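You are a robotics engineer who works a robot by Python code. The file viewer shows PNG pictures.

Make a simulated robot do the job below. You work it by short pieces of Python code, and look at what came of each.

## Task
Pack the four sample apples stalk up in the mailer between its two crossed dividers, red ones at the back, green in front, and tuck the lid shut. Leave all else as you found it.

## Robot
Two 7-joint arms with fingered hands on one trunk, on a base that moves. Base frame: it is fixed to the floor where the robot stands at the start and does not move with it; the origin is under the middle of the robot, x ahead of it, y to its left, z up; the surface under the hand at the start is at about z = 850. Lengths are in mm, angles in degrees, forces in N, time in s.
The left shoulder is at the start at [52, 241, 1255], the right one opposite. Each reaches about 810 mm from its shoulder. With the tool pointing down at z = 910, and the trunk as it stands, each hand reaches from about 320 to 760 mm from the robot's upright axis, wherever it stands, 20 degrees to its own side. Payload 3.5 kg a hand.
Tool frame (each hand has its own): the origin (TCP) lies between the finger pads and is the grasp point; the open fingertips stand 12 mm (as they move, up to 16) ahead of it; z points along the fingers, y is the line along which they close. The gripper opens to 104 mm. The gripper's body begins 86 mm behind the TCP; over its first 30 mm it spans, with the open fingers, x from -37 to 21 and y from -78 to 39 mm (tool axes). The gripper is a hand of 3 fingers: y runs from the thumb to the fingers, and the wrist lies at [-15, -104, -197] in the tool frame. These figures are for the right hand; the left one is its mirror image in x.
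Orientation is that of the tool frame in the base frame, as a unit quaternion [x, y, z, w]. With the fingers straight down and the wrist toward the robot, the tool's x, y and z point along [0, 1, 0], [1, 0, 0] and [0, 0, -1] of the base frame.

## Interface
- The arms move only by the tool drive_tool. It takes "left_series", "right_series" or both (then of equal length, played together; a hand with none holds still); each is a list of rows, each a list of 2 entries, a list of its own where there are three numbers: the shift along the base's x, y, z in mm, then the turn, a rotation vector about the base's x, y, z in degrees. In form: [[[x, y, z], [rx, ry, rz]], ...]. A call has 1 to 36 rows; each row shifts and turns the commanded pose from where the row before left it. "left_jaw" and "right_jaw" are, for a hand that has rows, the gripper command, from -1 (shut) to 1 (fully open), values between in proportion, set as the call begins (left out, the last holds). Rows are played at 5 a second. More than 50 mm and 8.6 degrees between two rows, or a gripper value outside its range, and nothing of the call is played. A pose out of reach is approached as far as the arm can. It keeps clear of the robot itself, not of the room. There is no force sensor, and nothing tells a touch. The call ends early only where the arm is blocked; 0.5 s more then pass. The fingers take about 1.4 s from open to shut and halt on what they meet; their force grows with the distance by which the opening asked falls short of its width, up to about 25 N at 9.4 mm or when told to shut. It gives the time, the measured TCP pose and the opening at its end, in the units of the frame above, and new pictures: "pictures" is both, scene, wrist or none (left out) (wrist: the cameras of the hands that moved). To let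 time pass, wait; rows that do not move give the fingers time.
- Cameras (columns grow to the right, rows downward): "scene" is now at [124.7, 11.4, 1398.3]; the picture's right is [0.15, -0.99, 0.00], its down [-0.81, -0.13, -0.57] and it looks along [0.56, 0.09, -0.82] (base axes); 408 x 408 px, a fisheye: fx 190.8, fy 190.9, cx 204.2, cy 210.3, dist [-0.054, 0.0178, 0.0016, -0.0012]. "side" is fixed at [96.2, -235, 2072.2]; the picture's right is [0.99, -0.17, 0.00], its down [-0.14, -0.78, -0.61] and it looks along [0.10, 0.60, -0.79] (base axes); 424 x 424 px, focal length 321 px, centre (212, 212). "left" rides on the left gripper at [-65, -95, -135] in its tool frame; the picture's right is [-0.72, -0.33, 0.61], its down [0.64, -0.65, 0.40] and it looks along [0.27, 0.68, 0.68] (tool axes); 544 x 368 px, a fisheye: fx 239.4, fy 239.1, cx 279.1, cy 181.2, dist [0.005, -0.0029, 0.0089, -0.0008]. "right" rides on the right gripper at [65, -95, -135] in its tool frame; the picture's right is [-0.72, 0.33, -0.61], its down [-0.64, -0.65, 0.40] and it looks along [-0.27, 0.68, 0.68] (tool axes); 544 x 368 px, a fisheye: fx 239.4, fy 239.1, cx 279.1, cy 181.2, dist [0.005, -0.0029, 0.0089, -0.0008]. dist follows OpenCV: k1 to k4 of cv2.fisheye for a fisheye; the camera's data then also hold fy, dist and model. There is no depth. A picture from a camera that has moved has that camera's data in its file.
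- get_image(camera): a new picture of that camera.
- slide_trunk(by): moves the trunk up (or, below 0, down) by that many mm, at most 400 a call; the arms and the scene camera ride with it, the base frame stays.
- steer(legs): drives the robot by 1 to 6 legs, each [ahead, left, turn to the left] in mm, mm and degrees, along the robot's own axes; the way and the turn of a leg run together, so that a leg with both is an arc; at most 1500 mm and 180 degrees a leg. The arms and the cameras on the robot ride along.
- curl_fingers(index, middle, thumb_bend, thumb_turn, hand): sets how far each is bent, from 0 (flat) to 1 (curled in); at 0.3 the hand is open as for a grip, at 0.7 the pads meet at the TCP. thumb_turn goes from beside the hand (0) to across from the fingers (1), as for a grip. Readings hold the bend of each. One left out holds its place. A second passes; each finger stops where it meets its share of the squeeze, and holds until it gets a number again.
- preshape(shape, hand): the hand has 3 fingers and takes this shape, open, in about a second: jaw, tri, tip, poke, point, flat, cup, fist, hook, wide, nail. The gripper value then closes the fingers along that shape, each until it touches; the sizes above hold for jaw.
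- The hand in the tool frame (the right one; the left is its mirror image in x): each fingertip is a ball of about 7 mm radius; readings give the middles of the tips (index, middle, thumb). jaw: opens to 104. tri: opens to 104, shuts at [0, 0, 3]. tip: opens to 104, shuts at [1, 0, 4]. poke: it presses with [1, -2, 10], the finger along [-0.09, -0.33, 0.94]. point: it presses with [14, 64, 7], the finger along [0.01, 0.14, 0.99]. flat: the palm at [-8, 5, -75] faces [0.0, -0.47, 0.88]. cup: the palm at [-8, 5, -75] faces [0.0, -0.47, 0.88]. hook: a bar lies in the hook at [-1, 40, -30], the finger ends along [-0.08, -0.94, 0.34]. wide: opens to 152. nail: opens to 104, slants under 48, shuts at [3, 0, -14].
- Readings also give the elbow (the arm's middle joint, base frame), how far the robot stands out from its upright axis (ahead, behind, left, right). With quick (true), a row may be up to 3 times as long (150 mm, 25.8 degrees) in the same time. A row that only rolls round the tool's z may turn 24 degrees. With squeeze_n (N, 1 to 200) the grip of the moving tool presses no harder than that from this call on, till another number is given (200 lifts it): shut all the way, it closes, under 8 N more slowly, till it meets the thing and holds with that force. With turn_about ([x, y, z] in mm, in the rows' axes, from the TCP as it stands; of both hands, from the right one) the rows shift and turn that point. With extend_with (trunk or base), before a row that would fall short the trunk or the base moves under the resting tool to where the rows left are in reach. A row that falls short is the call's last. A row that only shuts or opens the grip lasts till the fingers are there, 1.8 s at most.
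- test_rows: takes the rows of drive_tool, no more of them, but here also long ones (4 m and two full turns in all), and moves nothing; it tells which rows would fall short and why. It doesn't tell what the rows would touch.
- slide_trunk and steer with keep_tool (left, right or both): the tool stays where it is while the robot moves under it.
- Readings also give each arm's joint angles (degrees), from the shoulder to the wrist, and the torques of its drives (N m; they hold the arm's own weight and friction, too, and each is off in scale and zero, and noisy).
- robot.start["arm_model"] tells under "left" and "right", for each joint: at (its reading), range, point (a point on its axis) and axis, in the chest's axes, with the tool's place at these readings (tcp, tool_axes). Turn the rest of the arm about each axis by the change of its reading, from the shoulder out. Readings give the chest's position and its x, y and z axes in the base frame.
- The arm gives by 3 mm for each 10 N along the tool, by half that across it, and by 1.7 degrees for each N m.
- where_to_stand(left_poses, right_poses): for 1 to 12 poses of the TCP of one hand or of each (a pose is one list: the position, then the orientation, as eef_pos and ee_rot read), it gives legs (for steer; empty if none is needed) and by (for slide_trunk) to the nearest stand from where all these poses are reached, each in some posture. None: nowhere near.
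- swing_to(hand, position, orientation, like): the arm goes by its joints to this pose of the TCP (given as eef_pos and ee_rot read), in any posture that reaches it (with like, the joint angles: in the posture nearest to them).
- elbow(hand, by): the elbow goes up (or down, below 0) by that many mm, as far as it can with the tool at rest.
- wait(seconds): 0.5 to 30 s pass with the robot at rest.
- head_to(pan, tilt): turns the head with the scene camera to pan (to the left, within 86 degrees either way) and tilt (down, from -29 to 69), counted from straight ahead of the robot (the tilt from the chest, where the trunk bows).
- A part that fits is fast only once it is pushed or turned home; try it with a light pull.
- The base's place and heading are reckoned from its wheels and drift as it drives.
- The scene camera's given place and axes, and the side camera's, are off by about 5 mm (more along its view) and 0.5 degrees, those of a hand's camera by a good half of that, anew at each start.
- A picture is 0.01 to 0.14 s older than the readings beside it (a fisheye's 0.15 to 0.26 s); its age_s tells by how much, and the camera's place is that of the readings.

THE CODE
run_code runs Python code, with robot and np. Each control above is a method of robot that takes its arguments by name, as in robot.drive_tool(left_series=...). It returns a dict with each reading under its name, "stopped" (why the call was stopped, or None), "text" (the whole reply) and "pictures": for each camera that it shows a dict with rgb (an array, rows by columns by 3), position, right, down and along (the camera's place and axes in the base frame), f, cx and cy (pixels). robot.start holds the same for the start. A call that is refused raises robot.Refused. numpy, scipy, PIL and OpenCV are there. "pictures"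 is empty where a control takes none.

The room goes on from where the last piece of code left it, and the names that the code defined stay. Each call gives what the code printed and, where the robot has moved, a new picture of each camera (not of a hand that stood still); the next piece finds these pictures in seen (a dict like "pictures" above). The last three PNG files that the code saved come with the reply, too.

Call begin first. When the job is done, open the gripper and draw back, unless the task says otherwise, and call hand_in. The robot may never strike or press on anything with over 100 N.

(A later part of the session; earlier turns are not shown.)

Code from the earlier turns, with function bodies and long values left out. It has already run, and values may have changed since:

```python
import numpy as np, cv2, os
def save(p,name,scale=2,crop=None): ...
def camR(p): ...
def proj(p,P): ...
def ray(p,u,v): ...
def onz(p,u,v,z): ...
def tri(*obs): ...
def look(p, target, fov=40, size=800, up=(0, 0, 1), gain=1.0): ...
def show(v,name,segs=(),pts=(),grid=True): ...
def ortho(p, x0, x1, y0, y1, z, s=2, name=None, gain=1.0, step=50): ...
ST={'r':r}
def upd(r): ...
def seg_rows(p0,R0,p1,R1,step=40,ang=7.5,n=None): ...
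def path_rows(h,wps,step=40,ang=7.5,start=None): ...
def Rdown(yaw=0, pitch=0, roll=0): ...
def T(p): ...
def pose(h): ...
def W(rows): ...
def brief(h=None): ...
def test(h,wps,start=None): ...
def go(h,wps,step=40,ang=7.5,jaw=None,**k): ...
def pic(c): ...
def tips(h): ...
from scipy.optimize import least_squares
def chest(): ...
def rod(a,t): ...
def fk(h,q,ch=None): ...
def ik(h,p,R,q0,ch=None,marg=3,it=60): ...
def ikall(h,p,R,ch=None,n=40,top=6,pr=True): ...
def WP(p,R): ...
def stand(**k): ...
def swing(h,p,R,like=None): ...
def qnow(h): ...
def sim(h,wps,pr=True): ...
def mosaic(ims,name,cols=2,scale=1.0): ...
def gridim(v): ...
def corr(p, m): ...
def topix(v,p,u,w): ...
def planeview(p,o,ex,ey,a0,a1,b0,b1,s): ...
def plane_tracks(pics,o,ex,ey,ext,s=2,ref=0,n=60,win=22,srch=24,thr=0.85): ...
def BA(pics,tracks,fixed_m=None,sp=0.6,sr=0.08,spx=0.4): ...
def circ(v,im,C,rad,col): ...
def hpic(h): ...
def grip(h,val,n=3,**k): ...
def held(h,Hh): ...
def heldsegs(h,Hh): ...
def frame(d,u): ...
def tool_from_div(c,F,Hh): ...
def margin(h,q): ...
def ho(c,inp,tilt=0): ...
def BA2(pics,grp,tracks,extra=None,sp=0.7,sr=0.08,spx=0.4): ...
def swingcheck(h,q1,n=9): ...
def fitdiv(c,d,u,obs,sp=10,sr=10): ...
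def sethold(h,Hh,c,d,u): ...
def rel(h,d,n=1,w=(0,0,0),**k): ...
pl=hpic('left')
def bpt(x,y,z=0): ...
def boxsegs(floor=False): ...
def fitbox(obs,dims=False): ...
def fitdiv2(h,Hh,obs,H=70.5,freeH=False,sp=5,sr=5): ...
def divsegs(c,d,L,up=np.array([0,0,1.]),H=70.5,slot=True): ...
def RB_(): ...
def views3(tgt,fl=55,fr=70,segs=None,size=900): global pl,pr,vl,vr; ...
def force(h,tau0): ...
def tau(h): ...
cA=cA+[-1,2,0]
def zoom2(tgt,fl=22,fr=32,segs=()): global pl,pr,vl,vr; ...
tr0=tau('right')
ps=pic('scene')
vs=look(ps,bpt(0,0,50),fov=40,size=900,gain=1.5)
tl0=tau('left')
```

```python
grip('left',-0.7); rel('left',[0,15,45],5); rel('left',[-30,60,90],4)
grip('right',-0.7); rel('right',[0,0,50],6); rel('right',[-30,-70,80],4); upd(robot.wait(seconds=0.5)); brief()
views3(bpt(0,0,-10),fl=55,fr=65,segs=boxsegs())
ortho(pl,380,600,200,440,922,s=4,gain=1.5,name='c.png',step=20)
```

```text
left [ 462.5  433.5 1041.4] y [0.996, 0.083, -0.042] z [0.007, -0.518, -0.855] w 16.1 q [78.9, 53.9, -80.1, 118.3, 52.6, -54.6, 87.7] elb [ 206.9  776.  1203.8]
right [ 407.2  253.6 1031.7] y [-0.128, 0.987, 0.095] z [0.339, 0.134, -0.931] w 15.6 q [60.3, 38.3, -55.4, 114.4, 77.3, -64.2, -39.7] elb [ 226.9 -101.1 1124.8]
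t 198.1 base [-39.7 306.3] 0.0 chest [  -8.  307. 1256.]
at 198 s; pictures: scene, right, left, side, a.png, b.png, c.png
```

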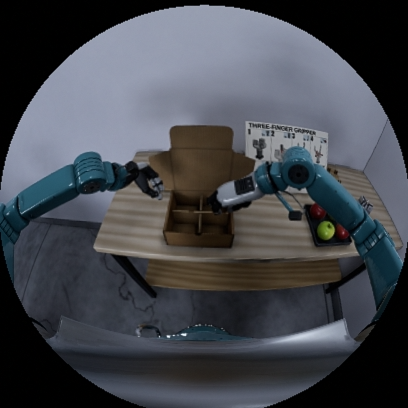

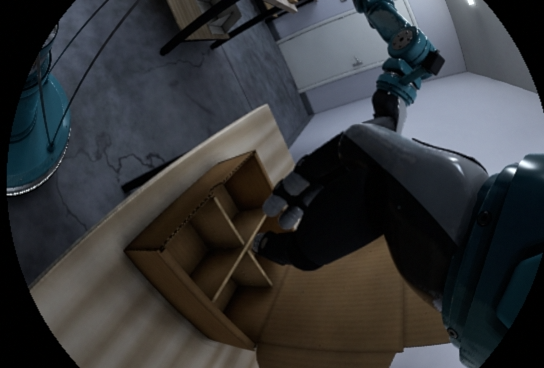

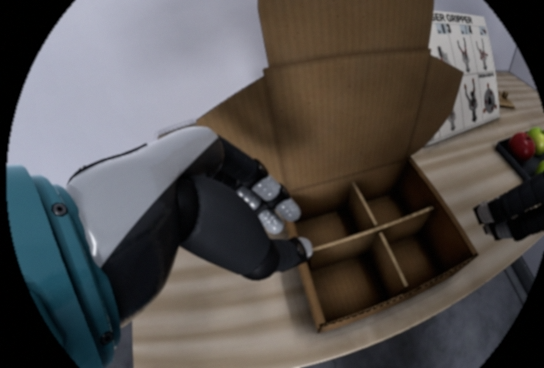

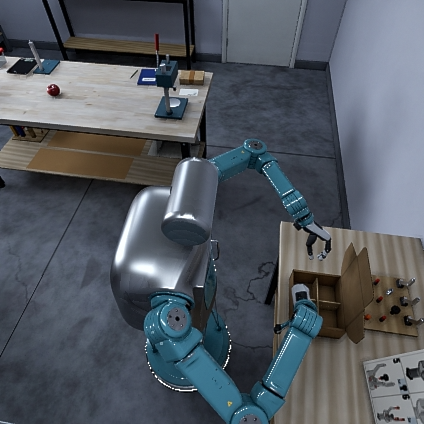

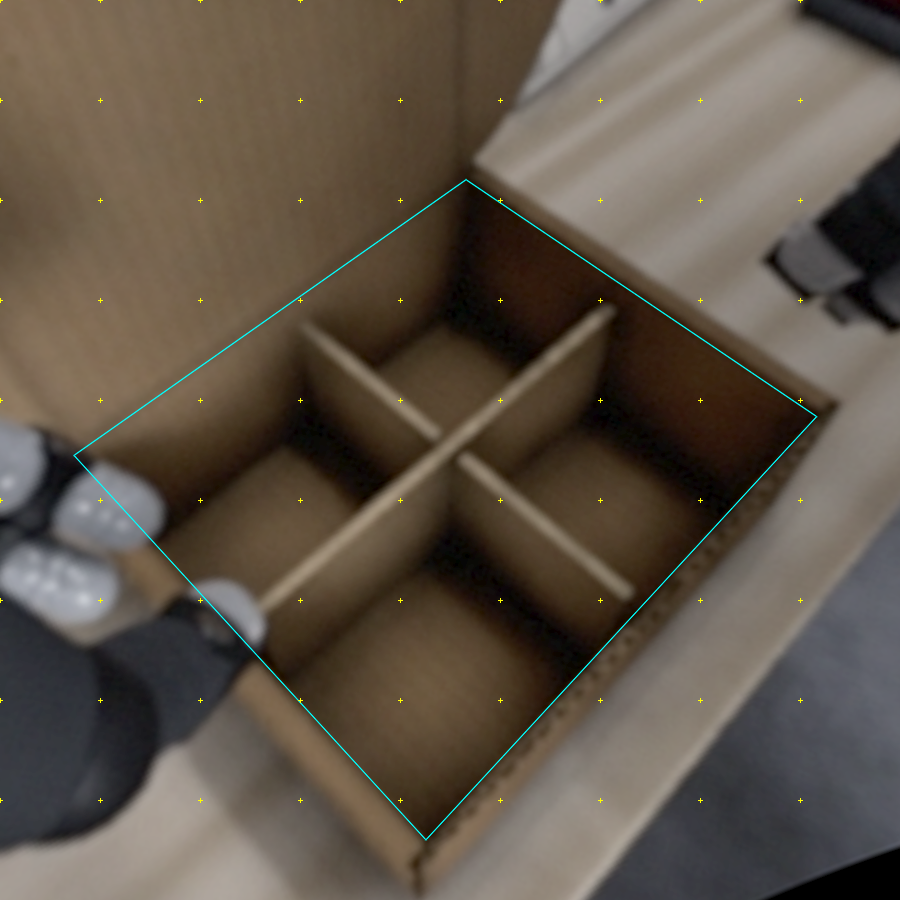

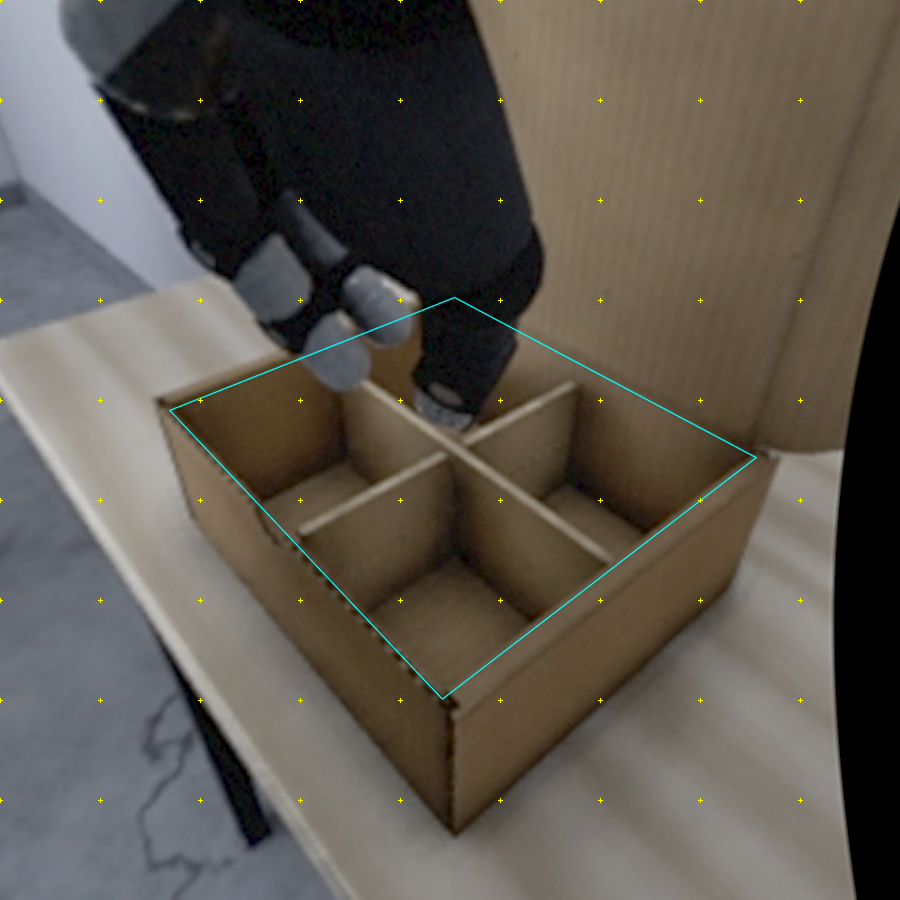

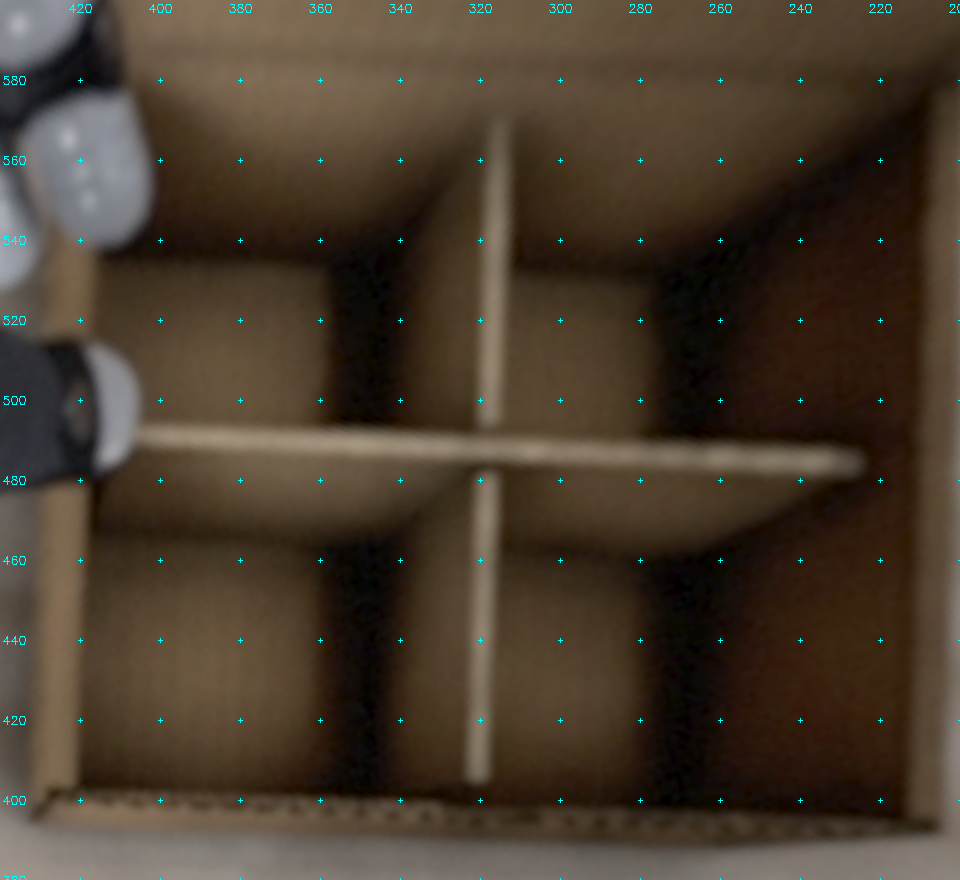

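```python
wp=[([430,50,1070],Rdown(40,5)),([470,-200,1060],Rdown(0,10)),([480,-300,1030],Rdown(10,15)),([440,-240,1030],Rdown(-40,10))]
sim('right',wp); t=test('right',wp)
AP=[]
if 'every row' in t['text']:
    for w in wp:
        go('right',[w],jaw=1); upd(robot.wait(seconds=0.5)); AP.append(hpic('right'))
    mosaic(AP,'a.png',scale=1.4); brief('right')
```

```text
q [55, 66, -41, 117, 79, -65, 3] e 0.0 elb [ 132.1 -202.1 1181.4] wrist [ 346.9  -39.5 1257.4]
  q [43, 86, -38, 97, 77, -44, 14] e 0.0 elb [  53.6 -233.2 1238.4] wrist [ 332.9 -215.2 1236.1]
  q [42, 78, -34, 64, 113, -45, -43] e 0.0 elb [  78.6 -225.1 1205.9] wrist [ 333.  -341.3 1193.4]
  q [40, 85, -40, 107, 40, -65, 72] e 0.2 elb [  55.2 -232.5 1231.2] wrist [ 325.3 -163.5 1206.2]
every row is in reach
right fingertips at the last pose, as now bent (base frame): [[368.0, -367.0, 1029.0], [354.0, -376.0, 1029.0], [346.0, -344.0, 1024.0]]
err [4.3 1.3 1. ]
err [-2.   0.  -0.3]
right [ 440.7 -239.3 1031.1] y [0.752, -0.635, 0.177] z [0.131, -0.119, -0.984] w 97.5 q [40.1, 85.4, -40.6, 107.2, 40.2, -65.9, 71.9] elb [  54.8 -231.1 1230.6]
t 207.9 base [-39.7 306.3] 0.0 chest [  -7.3  306.8 1254.6]
at 208 s; pictures: scene, right, side, a.png
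```

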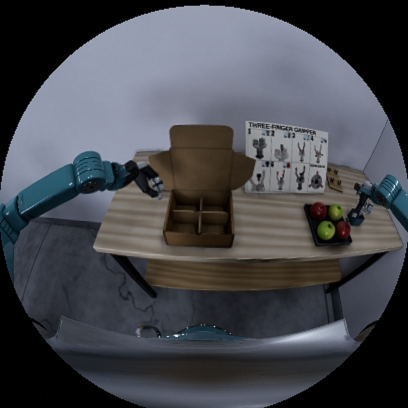

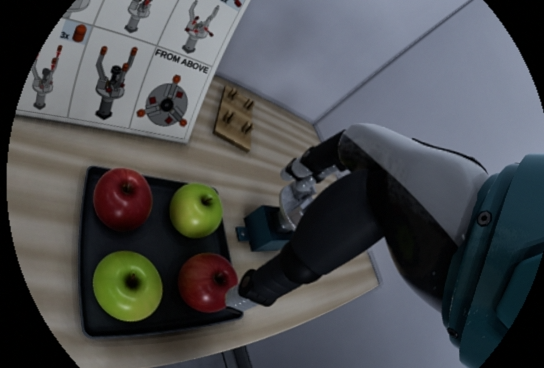

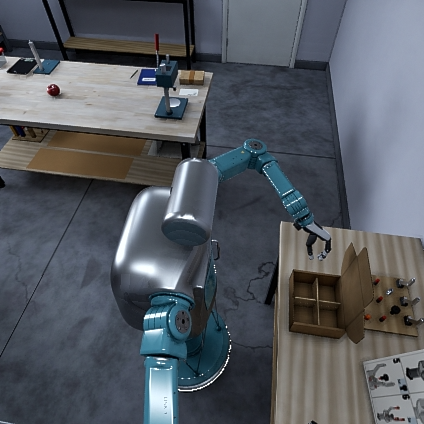

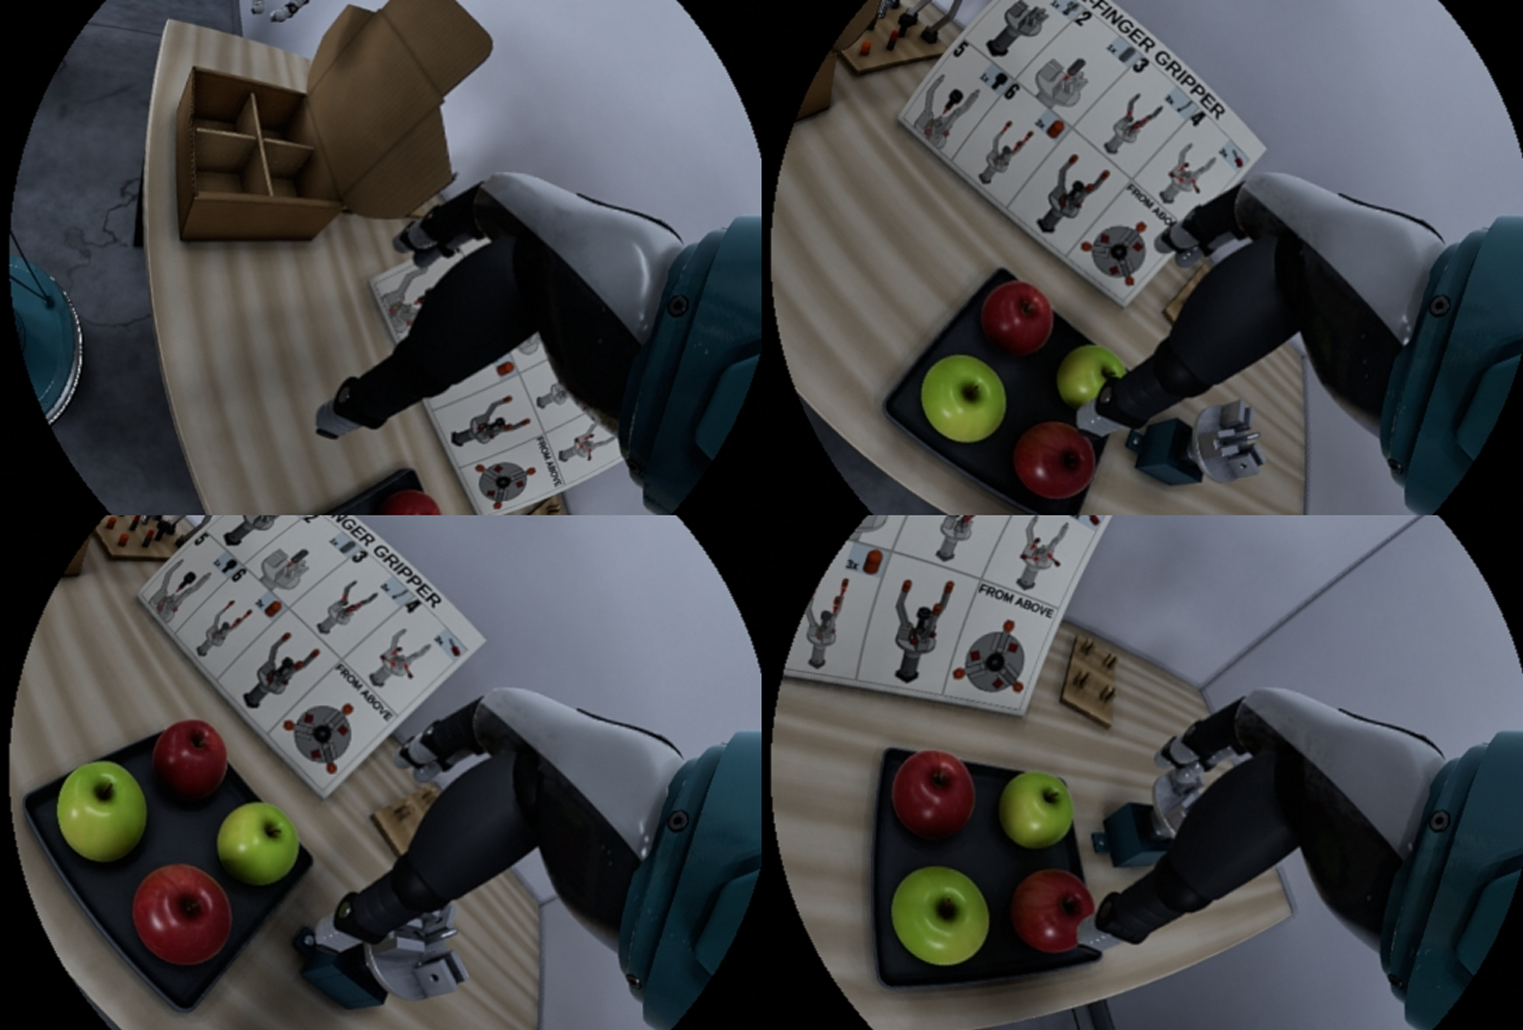

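```python
def applemask(rgb,col):
    f=rgb.astype(float); R,G,B=f[...,0],f[...,1],f[...,2]
    if col=='r': m=(R-G>0.33*R)&(R>22)&(R-B>0.2*R)
    else: m=(G-B>0.35*G)&(G>=R*0.92)&(G>22)
    m=cv2.morphologyEx(m.astype(np.uint8),cv2.MORPH_CLOSE,np.ones((9,9),np.uint8)); return m
def apple_contour(p,c,col):
    d=np.linalg.norm(p['position']-c); v=look(p,c,fov=2*np.degrees(np.arctan(60/d)),size=300)
    m=applemask(v['rgb'],col); cs,_=cv2.findContours(m,cv2.RETR_EXTERNAL,cv2.CHAIN_APPROX_NONE)
    cs=[k for k in cs if cv2.pointPolygonTest(k,(150,150),True)>-15]
    if not cs: return v,None
    k=max(cs,key=cv2.contourArea)[::6,0].astype(float); return v,k
def fit_apple(pics_,c0,col,name=None,a0=36,b0=34,free=True):
    x=np.r_[c0,a0,b0]
    for it in range(2):
        obs=[apple_contour(p,x[:3],col) for p in pics_]
        rays=[(v['position'],np.array([ray(v,*uv) for uv in k])) for v,k in obs if k is not None]
        def f(x):
            s=np.array([1,1,x[3]/x[4]]); res=[[(x[3]-a0)/(10 if free else 0.1),(x[4]-b0)/(3 if free else 0.1)]]
            for o_,D in rays:
                D2=D*s; D2/=np.linalg.norm(D2,axis=1)[:,None]; w=(x[:3]-o_)*s
                res.append(np.linalg.norm(np.cross(D2,w),axis=1)-x[3])
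            return np.concatenate(res)
        s=least_squares(f,x,loss='cauchy',f_scale=1.0); x=s.x
    ims=[]
    for v,k in obs:
        im=(255*(v['rgb']/255.)**0.7).astype(np.uint8)
        if k is not None:
            for uv in k: cv2.circle(im,(int(uv[0]),int(uv[1])),1,(0,255,255),-1)
        circ(v,im,x[:3],x[3],(255,255,0)); ims.append(im)
    return x,ims
APL={'r1':([545,-160,890],'r'),'g1':([440,-160,890],'g'),'g2':([540,-262,890],'g'),'r2':([435,-262,890],'r')}
AX={}; allims=[]
for k,(c0,col) in APL.items():
    x,ims=fit_apple(AP[1:],np.array(c0,float),col); AX[k]=x; print(k,x); allims+=ims
mosaic(allims,'a.png',cols=3)
```

```text
r1 [ 526.6 -162.2  892.5   36.4   23.5]
g1 [ 429.1 -161.6  886.4   37.    34.9]
g2 [ 520.7 -260.9  887.3   36.6   33.8]
r2 [ 424.9 -257.7  886.6   36.4   33.5]
at 208 s; pictures: a.png
```

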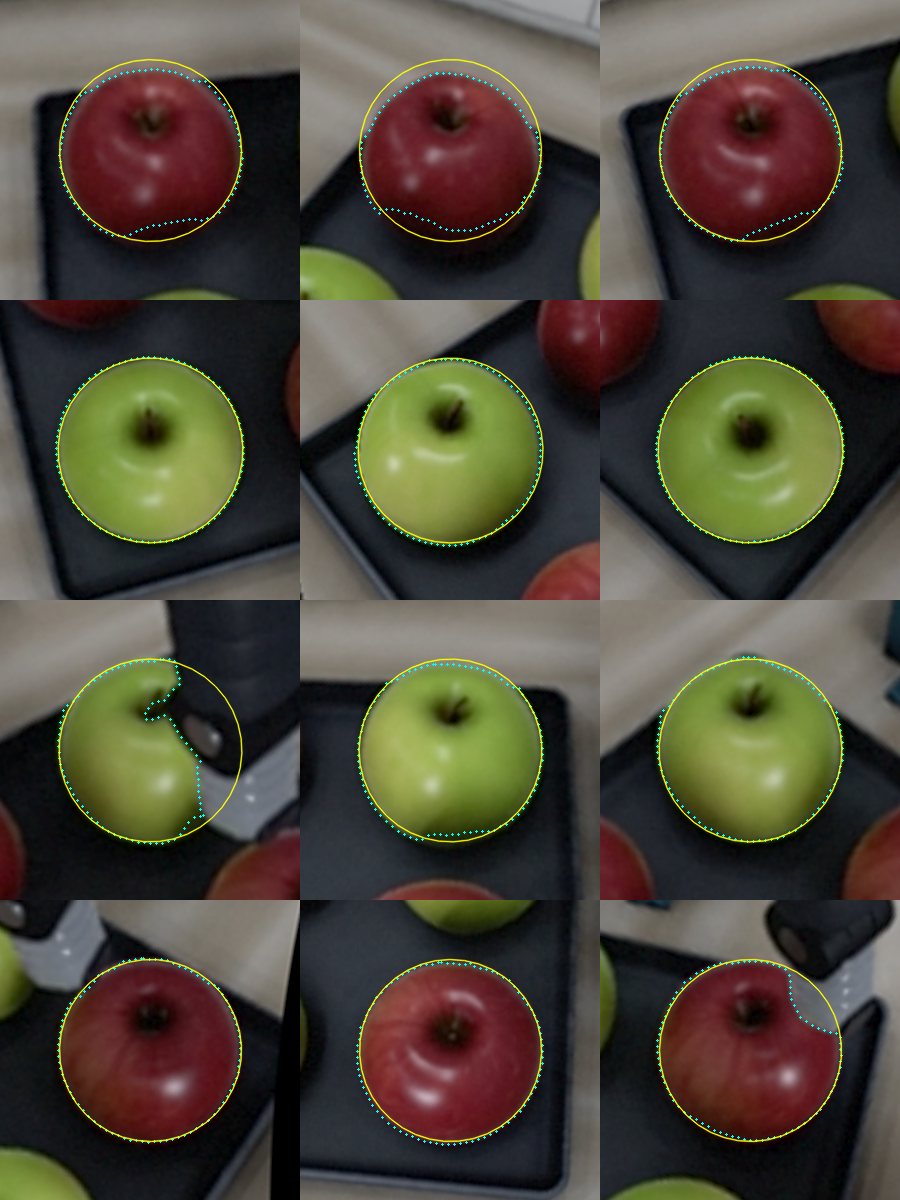

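```python
x,_=fit_apple(AP[1:],np.array([526,-162,887.]),'r',a0=36.4,b0=33.5,free=False); print(x); AX['r1']=x
wr=[([430,-100,1120],Rdown(0,20)),([420,40,1130],Rdown(0,30))]; wl=[([450,380,1120],Rdown(-20,0,-15)),([460,230,1150],Rdown(-60,0))]
sim('right',wr); t1=test('right',wr); sim('left',wl); t2=test('left',wl)
```

```text
[ 526.6 -162.3  892.5   36.4   23.3]
  q [42, 100, -38, 127, 53, -40, 53] e 0.0 elb [  12.1 -233.9 1293.3] wrist [ 264.4 -115.1 1269.7]
  q [51, 71, -39, 141, 32, -73, 64] e 22.2 elb [ 110.6 -213.4 1189.3] wrist [ 256.4   14.8 1260. ]
right hand would fall short: row 2 (row 2: joint 4 at its end (1 is at the shoulder); short by 25.0 mm and 2.0 degrees; the last pose is in reach with the trunk moved by 50.0 mm; with extend_with the robot looks for a place from which the rows are in reach)
right fingertips at the last pose, as now bent (base frame): [[463.0, -91.0, 1155.0], [461.0, -109.0, 1156.0], [364.0, -68.0, 1099.0]]
  q [95, 42, -80, 112, 73, -66, 59] e 0.0 elb [ 256.4  726.6 1258.3] wrist [ 374.3  477.4 1306.6]
  q [101, 11, -80, 83, 86, -66, 13] e 0.0 elb [ 311.6  578.5 1287. ] wrist [ 420.8  328.  1347.2]
every row is in reach
left fingertips at the last pose, as now bent (base frame): [[505.0, 70.0, 1146.0], [522.0, 73.0, 1146.0], [503.0, 101.0, 1147.0]]
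at 210 s; pictures: scene, side
```

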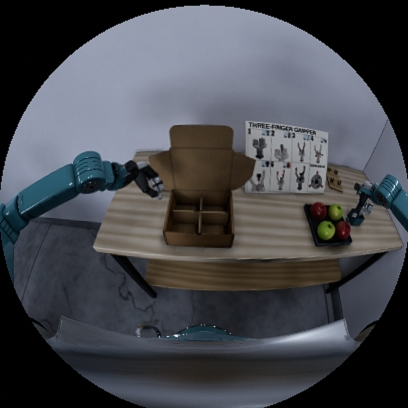

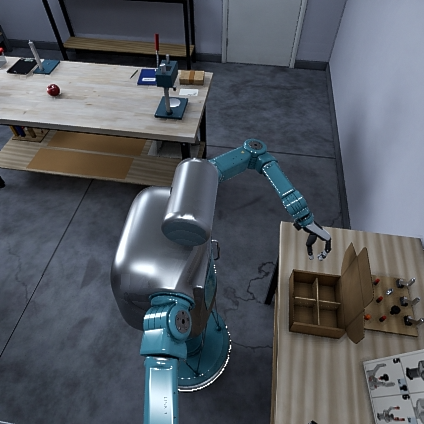

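```python
p0=AP[-1]; t_,R_=p0['tool']
CAMT={'right':(R_.inv().apply(p0['position']-t_),R_.inv().as_matrix()@camR(p0))}
t_,R_=pl['tool']; CAMT['left']=(R_.inv().apply(pl['position']-t_),R_.inv().as_matrix()@camR(pl))
def camat(h,t,R):
    q=dict(p0); C=R.as_matrix()@CAMT[h][1]; q['position']=np.array(t,float)+R.apply(CAMT[h][0]); q['right'],q['down'],q['along']=C.T; return q
wr=[([450,-100,1120],Rdown(10,20)),([470,10,1130],Rdown(30,30))]; wl=[([450,380,1120],Rdown(-20,0,-15)),([450,230,1160],Rdown(-32,0))]
cc=camat('right',*wr[-1]); print(cc['position'],proj(cc,[450,230,1160]),proj(cc,[450,230,1260]))
sim('right',wr); t1=test('right',wr); sim('left',wl); t2=test('left',wl)
```

```text
[ 309.4  -11.3 1196.2] [155.8  37. ] [220.4 -32.2]
  q [41, 96, -36, 118, 71, -34, 28] e 0.1 elb [  25.2 -235.5 1276.7] wrist [ 289.5 -143.7 1269.7]
  q [43, 82, -34, 119, 78, -30, 9] e 0.0 elb [  68.7 -229.7 1220.1] wrist [ 313.9  -97.7 1248.7]
every row is in reach
right fingertips at the last pose, as now bent (base frame): [[500.0, -108.0, 1155.0], [507.0, -124.0, 1156.0], [403.0, -138.0, 1099.0]]
  q [95, 42, -80, 112, 73, -66, 59] e 0.0 elb [ 256.4  726.6 1258.3] wrist [ 374.3  477.4 1306.6]
  q [106, 9, -83, 91, 72, -75, 53] e 0.0 elb [ 308.8  567.5 1311.3] wrist [ 369.4  298.1 1357.2]
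every row is in reach
left fingertips at the last pose, as now bent (base frame): [[503.0, 73.0, 1156.0], [516.0, 84.0, 1156.0], [487.0, 100.0, 1157.0]]
at 213 s; pictures: scene, side
```

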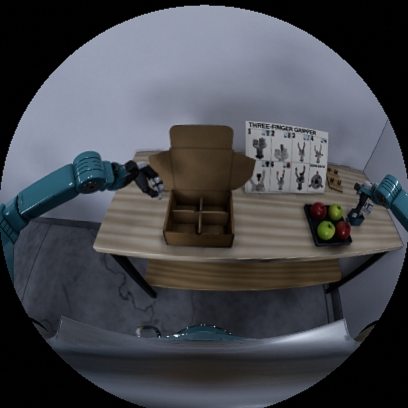

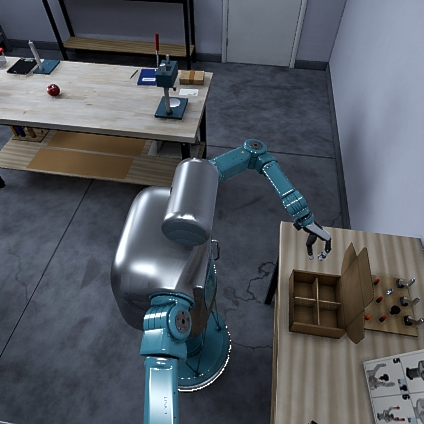

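```python
wr=[([450,-100,1120],Rdown(10,20)),([460,40,1140],Rdown(50,32))]; wl=[([450,380,1120],Rdown(-20,0,-15)),([450,240,1130],Rdown(-28,0))]
cc=camat('right',*wr[-1]); print(cc['position'],proj(cc,[450,240,1130]),proj(cc,[450,240,1240]))
t1=test('right',wr); t2=test('left',wl)
def handview(p,h,name=None):
    t,R=pose(h); M=R.as_matrix()
    im,_=planeview(p,t,-M[:,1],M[:,2],-90,110,-130,30,3)
    im=(255*(im/255.)**0.6).astype(np.uint8)
    for y in range(-100,91,20):
        for z in range(-120,21,20): cv2.drawMarker(im,(int((90-y)*3),int((z+130)*3)),(255,255,0) if y or z else (255,0,0),cv2.MARKER_CROSS,5,1)
    for tp in ST['r'][h+'_fingertips']: cv2.circle(im,(int((90-tp[1])*3),int((tp[2]+130)*3)),21,(0,255,255),1)
    return im
if 'every row' in t1['text'] and 'every row' in t2['text']:
    go('right',wr); go('left',wl); ims=[]
    for sh in ('jaw','tri','tip'):
        upd(robot.preshape(shape=sh,hand='left')); grip('left',0.42,squeeze_n=200); upd(robot.wait(seconds=0.5))
        print(sh,ST['r']['left_gripper_width'],ST['r']['left_fingertips'],ST['r']['left_bend']); ims.append(handview(hpic('right'),'left'))
    mosaic(ims,'a.png',cols=2)
```

```text
[ 314.9  -36.7 1200.9] [187.  102.4] [246.2  37. ]
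every row is in reach
right fingertips at the last pose, as now bent (base frame): [[490.0, -62.0, 1166.0], [501.0, -75.0, 1168.0], [410.0, -122.0, 1107.0]]
every row is in reach
left fingertips at the last pose, as now bent (base frame): [[507.0, 83.0, 1126.0], [519.0, 95.0, 1126.0], [489.0, 109.0, 1127.0]]
err [-3.   0.3 -0.2]
jaw 74.8 [[-6.4, 43.6, 4.2], [10.9, 44.1, 4.9], [-0.1, -45.5, 3.4]] [0.42, 0.42, 0.41, 0.99]
tri 75.6 [[-7.8, 44.5, 3.6], [9.1, 43.5, 4.3], [0.0, -44.0, 2.6]] [0.42, 0.42, 0.41, 0.99]
tip 75.3 [[-1.3, 44.0, 4.1], [9.0, -4.1, -46.7], [0.2, -44.7, 3.1]] [0.41, 0.93, 0.42, 1.0]
at 231 s; pictures: scene, right, left, side, a.png
```

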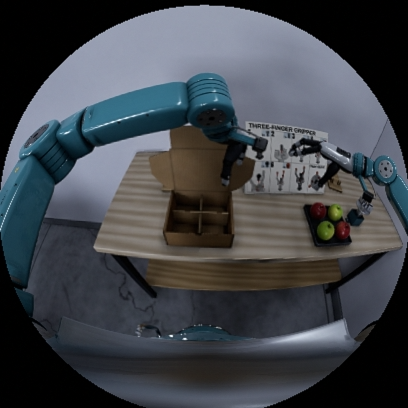

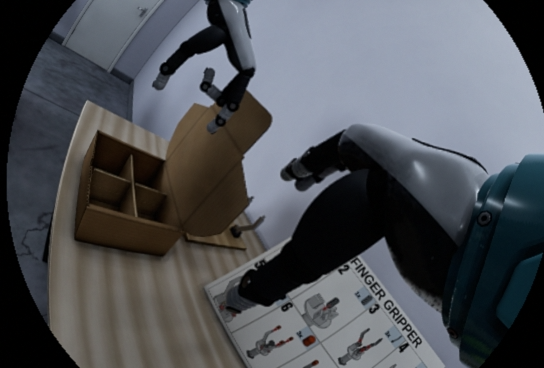

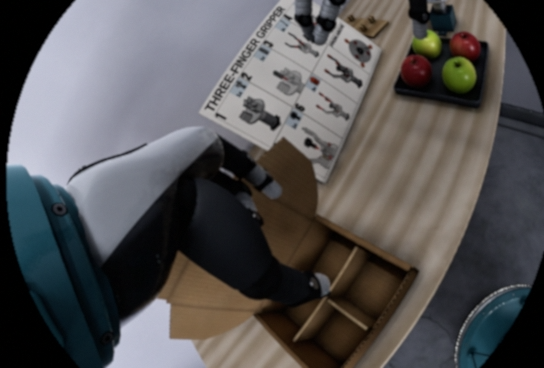

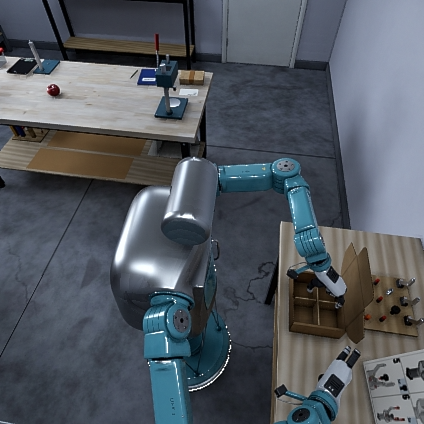

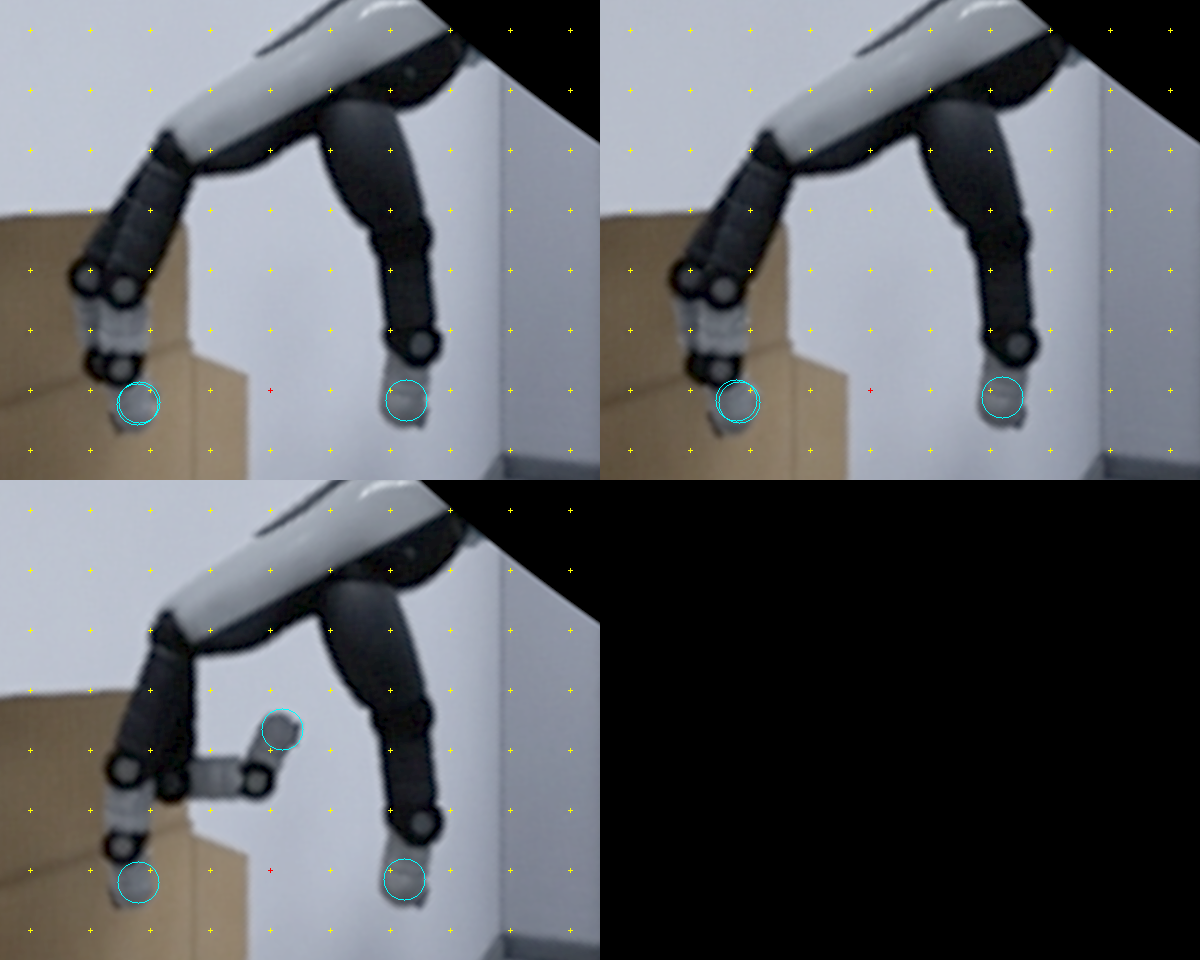

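```python
go('left',[([440,400,1120],Rdown(-15,0,-10)),([450,500,1060],Rdown(-10,5,-15))]); upd(robot.preshape(shape='jaw',hand='left')); grip('left',-0.8)
upd(robot.preshape(shape='tip',hand='right')); print(ST['r']['right_fingertips'])
def applemask(rgb,col):
    f=cv2.GaussianBlur(rgb,(0,0),1.2).astype(float); R,G,B=f[...,0],f[...,1],f[...,2]
    if col=='r': m=(R-G>0.33*R)&(R>9)&(R-B>0.2*R)
    else: m=(G-B>0.35*G)&(G>=R*0.92)&(G>10)
    return cv2.morphologyEx(m.astype(np.uint8),cv2.MORPH_CLOSE,np.ones((9,9),np.uint8))
x,ims=fit_apple(AP[1:],np.array([526,-162,887.]),'r'); print(x); AX['r1']=x; mosaic(ims,'a.png',cols=3)
Rap=Rdown(46.5,4)
def grasp_tcp(c,R,dz=12.5): return np.array([c[0],c[1],886.5+dz])-R.apply([0.5,0,3.5])
for k in AX:
    g=grasp_tcp(AX[k],Rap); print(k); sim('right',[(g+[0,0,100],Rap),(g,Rap)])
for cx,cy in ((44,49),(44,-49),(-44,49),(-44,-49)):
    g=grasp_tcp(bpt(cx,cy),Rap); print(cx,cy); sim('right',[(g+[0,0,130],Rap),(g,Rap)])
```

```text
err [ 2.9 -2.1  0.9]
[[-0.6, 58.0, 1.9], [-9.3, -4.3, -42.8], [0.2, -59.5, 2.0]]
[ 526.9 -162.6  887.9   37.2   30.4]
r1
  q [66, 54, -43, 47, 99, -75, -65] e 0.2 elb [ 194.  -162.7 1184.3] wrist [ 456.7 -259.  1191.9]
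  q [62, 45, -43, 28, 101, -69, -81] e 0.3 elb [ 216.3 -129.5 1153.3] wrist [ 456.8 -259.1 1091.9]
g1
  q [41, 77, -36, 80, 113, -63, -57] e 0.0 elb [  81.7 -221.7 1203.3] wrist [ 359.  -258.1 1191.9]
  q [34, 69, -38, 72, 113, -56, -68] e 0.3 elb [  92.3 -207.3 1160.9] wrist [ 358.8 -258.  1091.9]
g2
  q [73, 50, -27, 25, 83, -87, -82] e 32.3 elb [ 210.7 -154.6 1205. ] wrist [ 428.9 -330.  1202.7]
  q [59, 44, -7, 25, 71, -82, -90] e 50.7 elb [ 205.5 -139.5 1152.1] wrist [ 418.6 -315.5 1107.6]
r2
  q [51, 70, -34, 52, 110, -80, -75] e 0.2 elb [ 115.2 -209.3 1193.1] wrist [ 354.8 -354.1 1191.9]
  q [47, 60, -35, 37, 110, -75, -89] e 0.3 elb [ 139.9 -185.9 1153.9] wrist [ 354.8 -354.2 1091.9]
44 49
  q [76, 9, -67, 75, 56, -63, 14] e 0.1 elb [ 301.2   47.1 1169.8] wrist [ 462.1  270.1 1222. ]
  q [65, 7, -72, 65, 51, -48, 10] e 0.0 elb [ 277.9   60.5 1113.6] wrist [ 462.1  270.2 1092. ]
44 -49
  q [72, 25, -63, 87, 62, -64, 9] e 0.1 elb [ 280.1  -35.2 1161.6] wrist [ 458.1  172.2 1222. ]
  q [61, 23, -68, 78, 56, -49, 4] e 0.0 elb [ 257.8  -22.7 1106.4] wrist [ 458.1  172.2 1092. ]
-44 49
  q [70, 14, -68, 100, 48, -73, 31] e 0.1 elb [ 288.7   18.6 1145. ] wrist [ 374.2  273.8 1222. ]
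  q [58, 15, -75, 91, 37, -57, 28] e 0.0 elb [ 257.1   19.6 1087.3] wrist [ 374.2  273.8 1092. ]
-44 -49
  q [67, 32, -63, 111, 54, -71, 25] e 0.1 elb [ 257.1  -67.6 1142.8] wrist [ 370.2  175.9 1222. ]
  q [54, 31, -69, 102, 42, -55, 21] e 0.0 elb [ 224.9  -63.3 1087.8] wrist [ 370.2  175.9 1092. ]
at 239 s; pictures: scene, left, side, a.png
```

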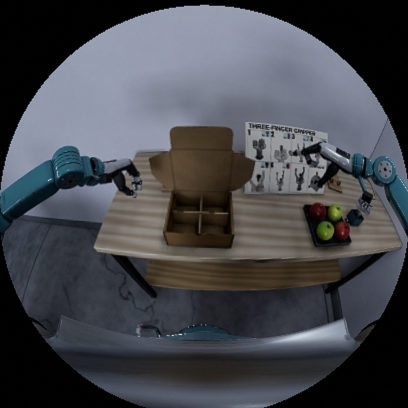

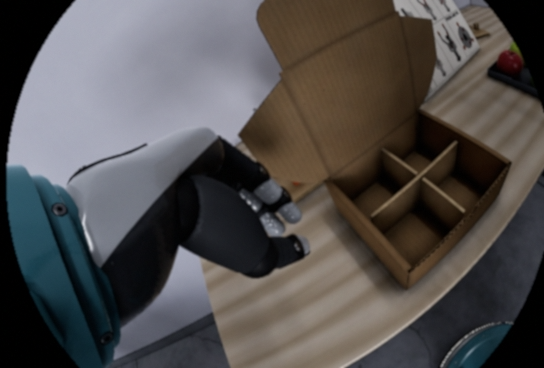

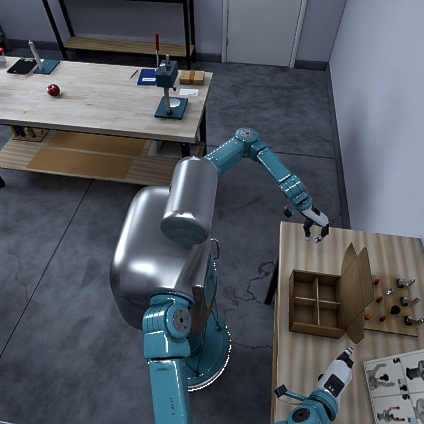

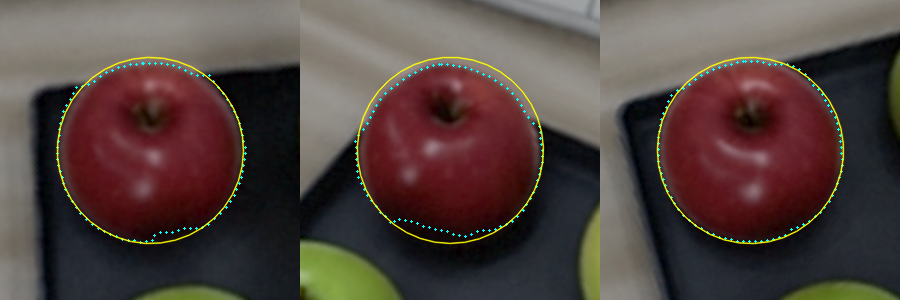

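```python
Rpk=Rdown(-43,4)
def hover_apple(k,R=Rpk):
    g=grasp_tcp(AX[k],R); wp=[([450,-100,1070],Rdown(0,4)),(g+[0,0,110],R),(g+[0,0,62],R,15)]
    sim('right',wp+[(g,R)]); t=test('right',wp+[(g,R)])
    if 'every row' not in t['text']: return
    go('right',wp[:2],jaw=0.8); upd(robot.wait(seconds=0.5)); p1=hpic('right')
    go('right',wp[2:]); upd(robot.wait(seconds=0.5)); p2=hpic('right'); brief('right')
    x,ims=fit_apple(AP[1:]+[p1,p2],AX[k][:3],APL[k][1]); print(x,AX[k]); AX[k]=x; mosaic(ims,'a.png',cols=3)
    show(look(p2,x[:3]+[0,0,30],fov=55,size=800,gain=1.5),'b.png',pts=list(tips('right')))
hover_apple('r1')
```

```text
q [50, 80, -40, 113, 64, -62, 34] e 0.1 elb [  77.3 -226.2 1226.2] wrist [ 332.1 -115.2 1259.5]
  q [56, 58, -45, 90, 33, -82, 65] e 0.0 elb [ 165.1 -175.6 1163.5] wrist [ 429.9  -93.5 1202. ]
  q [52, 56, -47, 87, 30, -76, 68] e 0.1 elb [ 161.  -171.2 1147.4] wrist [ 429.9  -93.5 1154.1]
  q [47, 53, -49, 81, 25, -69, 71] e 0.1 elb [ 160.  -160.3 1125.4] wrist [ 429.8  -93.5 1092.1]
every row is in reach
right fingertips at the last pose, as now bent (base frame): [[486.0, -359.0, 905.0], [445.0, -307.0, 946.0], [426.0, -257.0, 898.0]]
err [ 0.  -0.3  2.7]
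right [ 527.  -163.   962.5] y [0.73, -0.679, 0.07] z [0.05, -0.049, -0.998] w 95.4 q [51.7, 56.0, -46.7, 87.1, 29.4, -76.6, 68.0] elb [ 161.8 -168.3 1144. ]
t 244.9 base [-39.7 306.3] 0.0 chest [  -7.9  308.4 1261. ]
[ 528.  -162.8  886.    37.2   32.5] [ 526.9 -162.6  887.9   37.2   30.4]
at 245 s; pictures: scene, right, side, a.png, b.png
```

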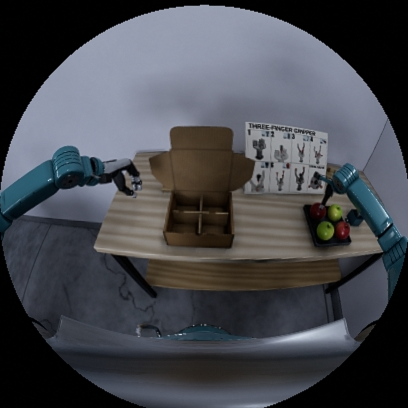

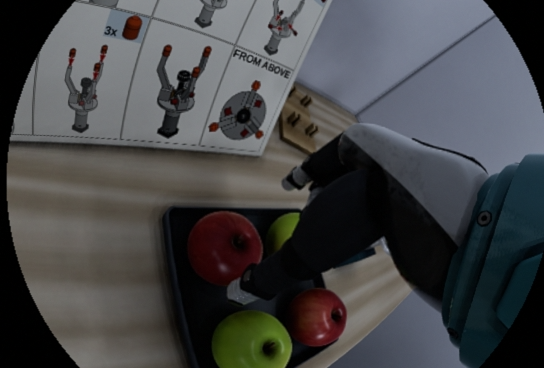

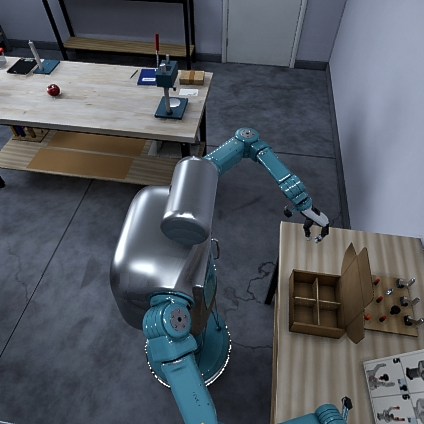

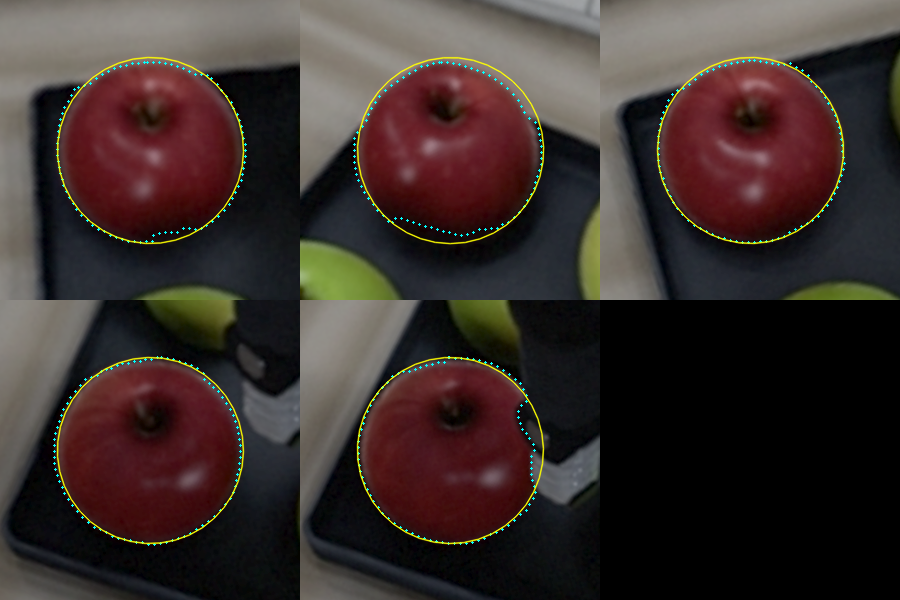

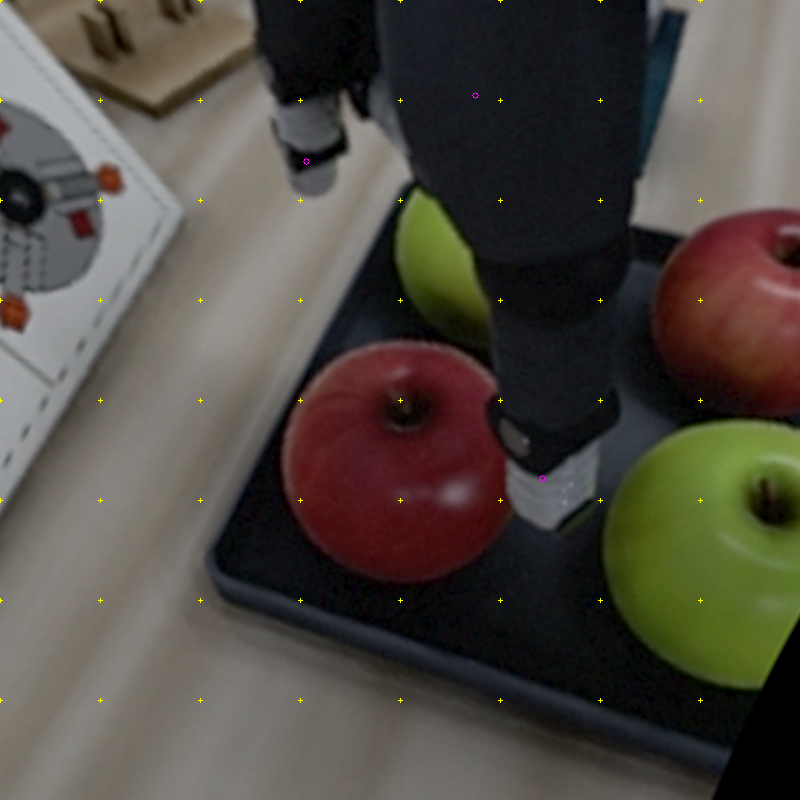

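```python
def pick_apple(k,R=Rpk,dz=11.5,sq=8):
    g=grasp_tcp(AX[k],R,dz)
    go('right',[(g+[0,0,15],R)],step=12,jaw=0.7); upd(robot.wait(seconds=0.5)); t0_=tau('right')
    go('right',[(g,R)],step=5); upd(robot.wait(seconds=0.5)); print('force',force('right',t0_),pose('right')[0],g)
    grip('right',-1,n=2,squeeze_n=sq); upd(robot.wait(seconds=1)); print(ST['r']['right_gripper_width'],ST['r']['right_fingertips'])
    p1=hpic('right'); t1=pose('right')
    rel('right',[0,0,15],5); upd(robot.wait(seconds=1)); print(ST['r']['right_gripper_width'],ST['r']['right_fingertips'],force('right',t0_))
    p2=hpic('right'); t2=pose('right'); ims=[]
    HAP['c']=t1[1].inv().apply(AX[k][:3]-t1[0])
    for p,t in ((p1,t1),(p2,t2)):
        c=t[0]+t[1].apply(HAP['c']); v=look(p,c,fov=45,size=600,gain=1.6); im=v['rgb'].copy(); circ(v,im,c,36.5,(255,255,0)); ims.append(im)
    mosaic(ims,'a.png')
HAP={}
pick_apple('r1')
```

```text
force [-0.2 -0.1 -0.9] [ 527.5 -163.3  901.1] [ 527.5 -163.   901.5]
63.1 [[0.1, 37.1, 4.2], [-10.0, -2.4, -58.1], [0.5, -40.2, 2.9]]
61.8 [[0.1, 37.1, 4.2], [-10.0, -2.4, -58.1], [0.5, -40.2, 2.9]] [-1.2  0.2 -1.1]
at 253 s; pictures: scene, right, side, a.png
```

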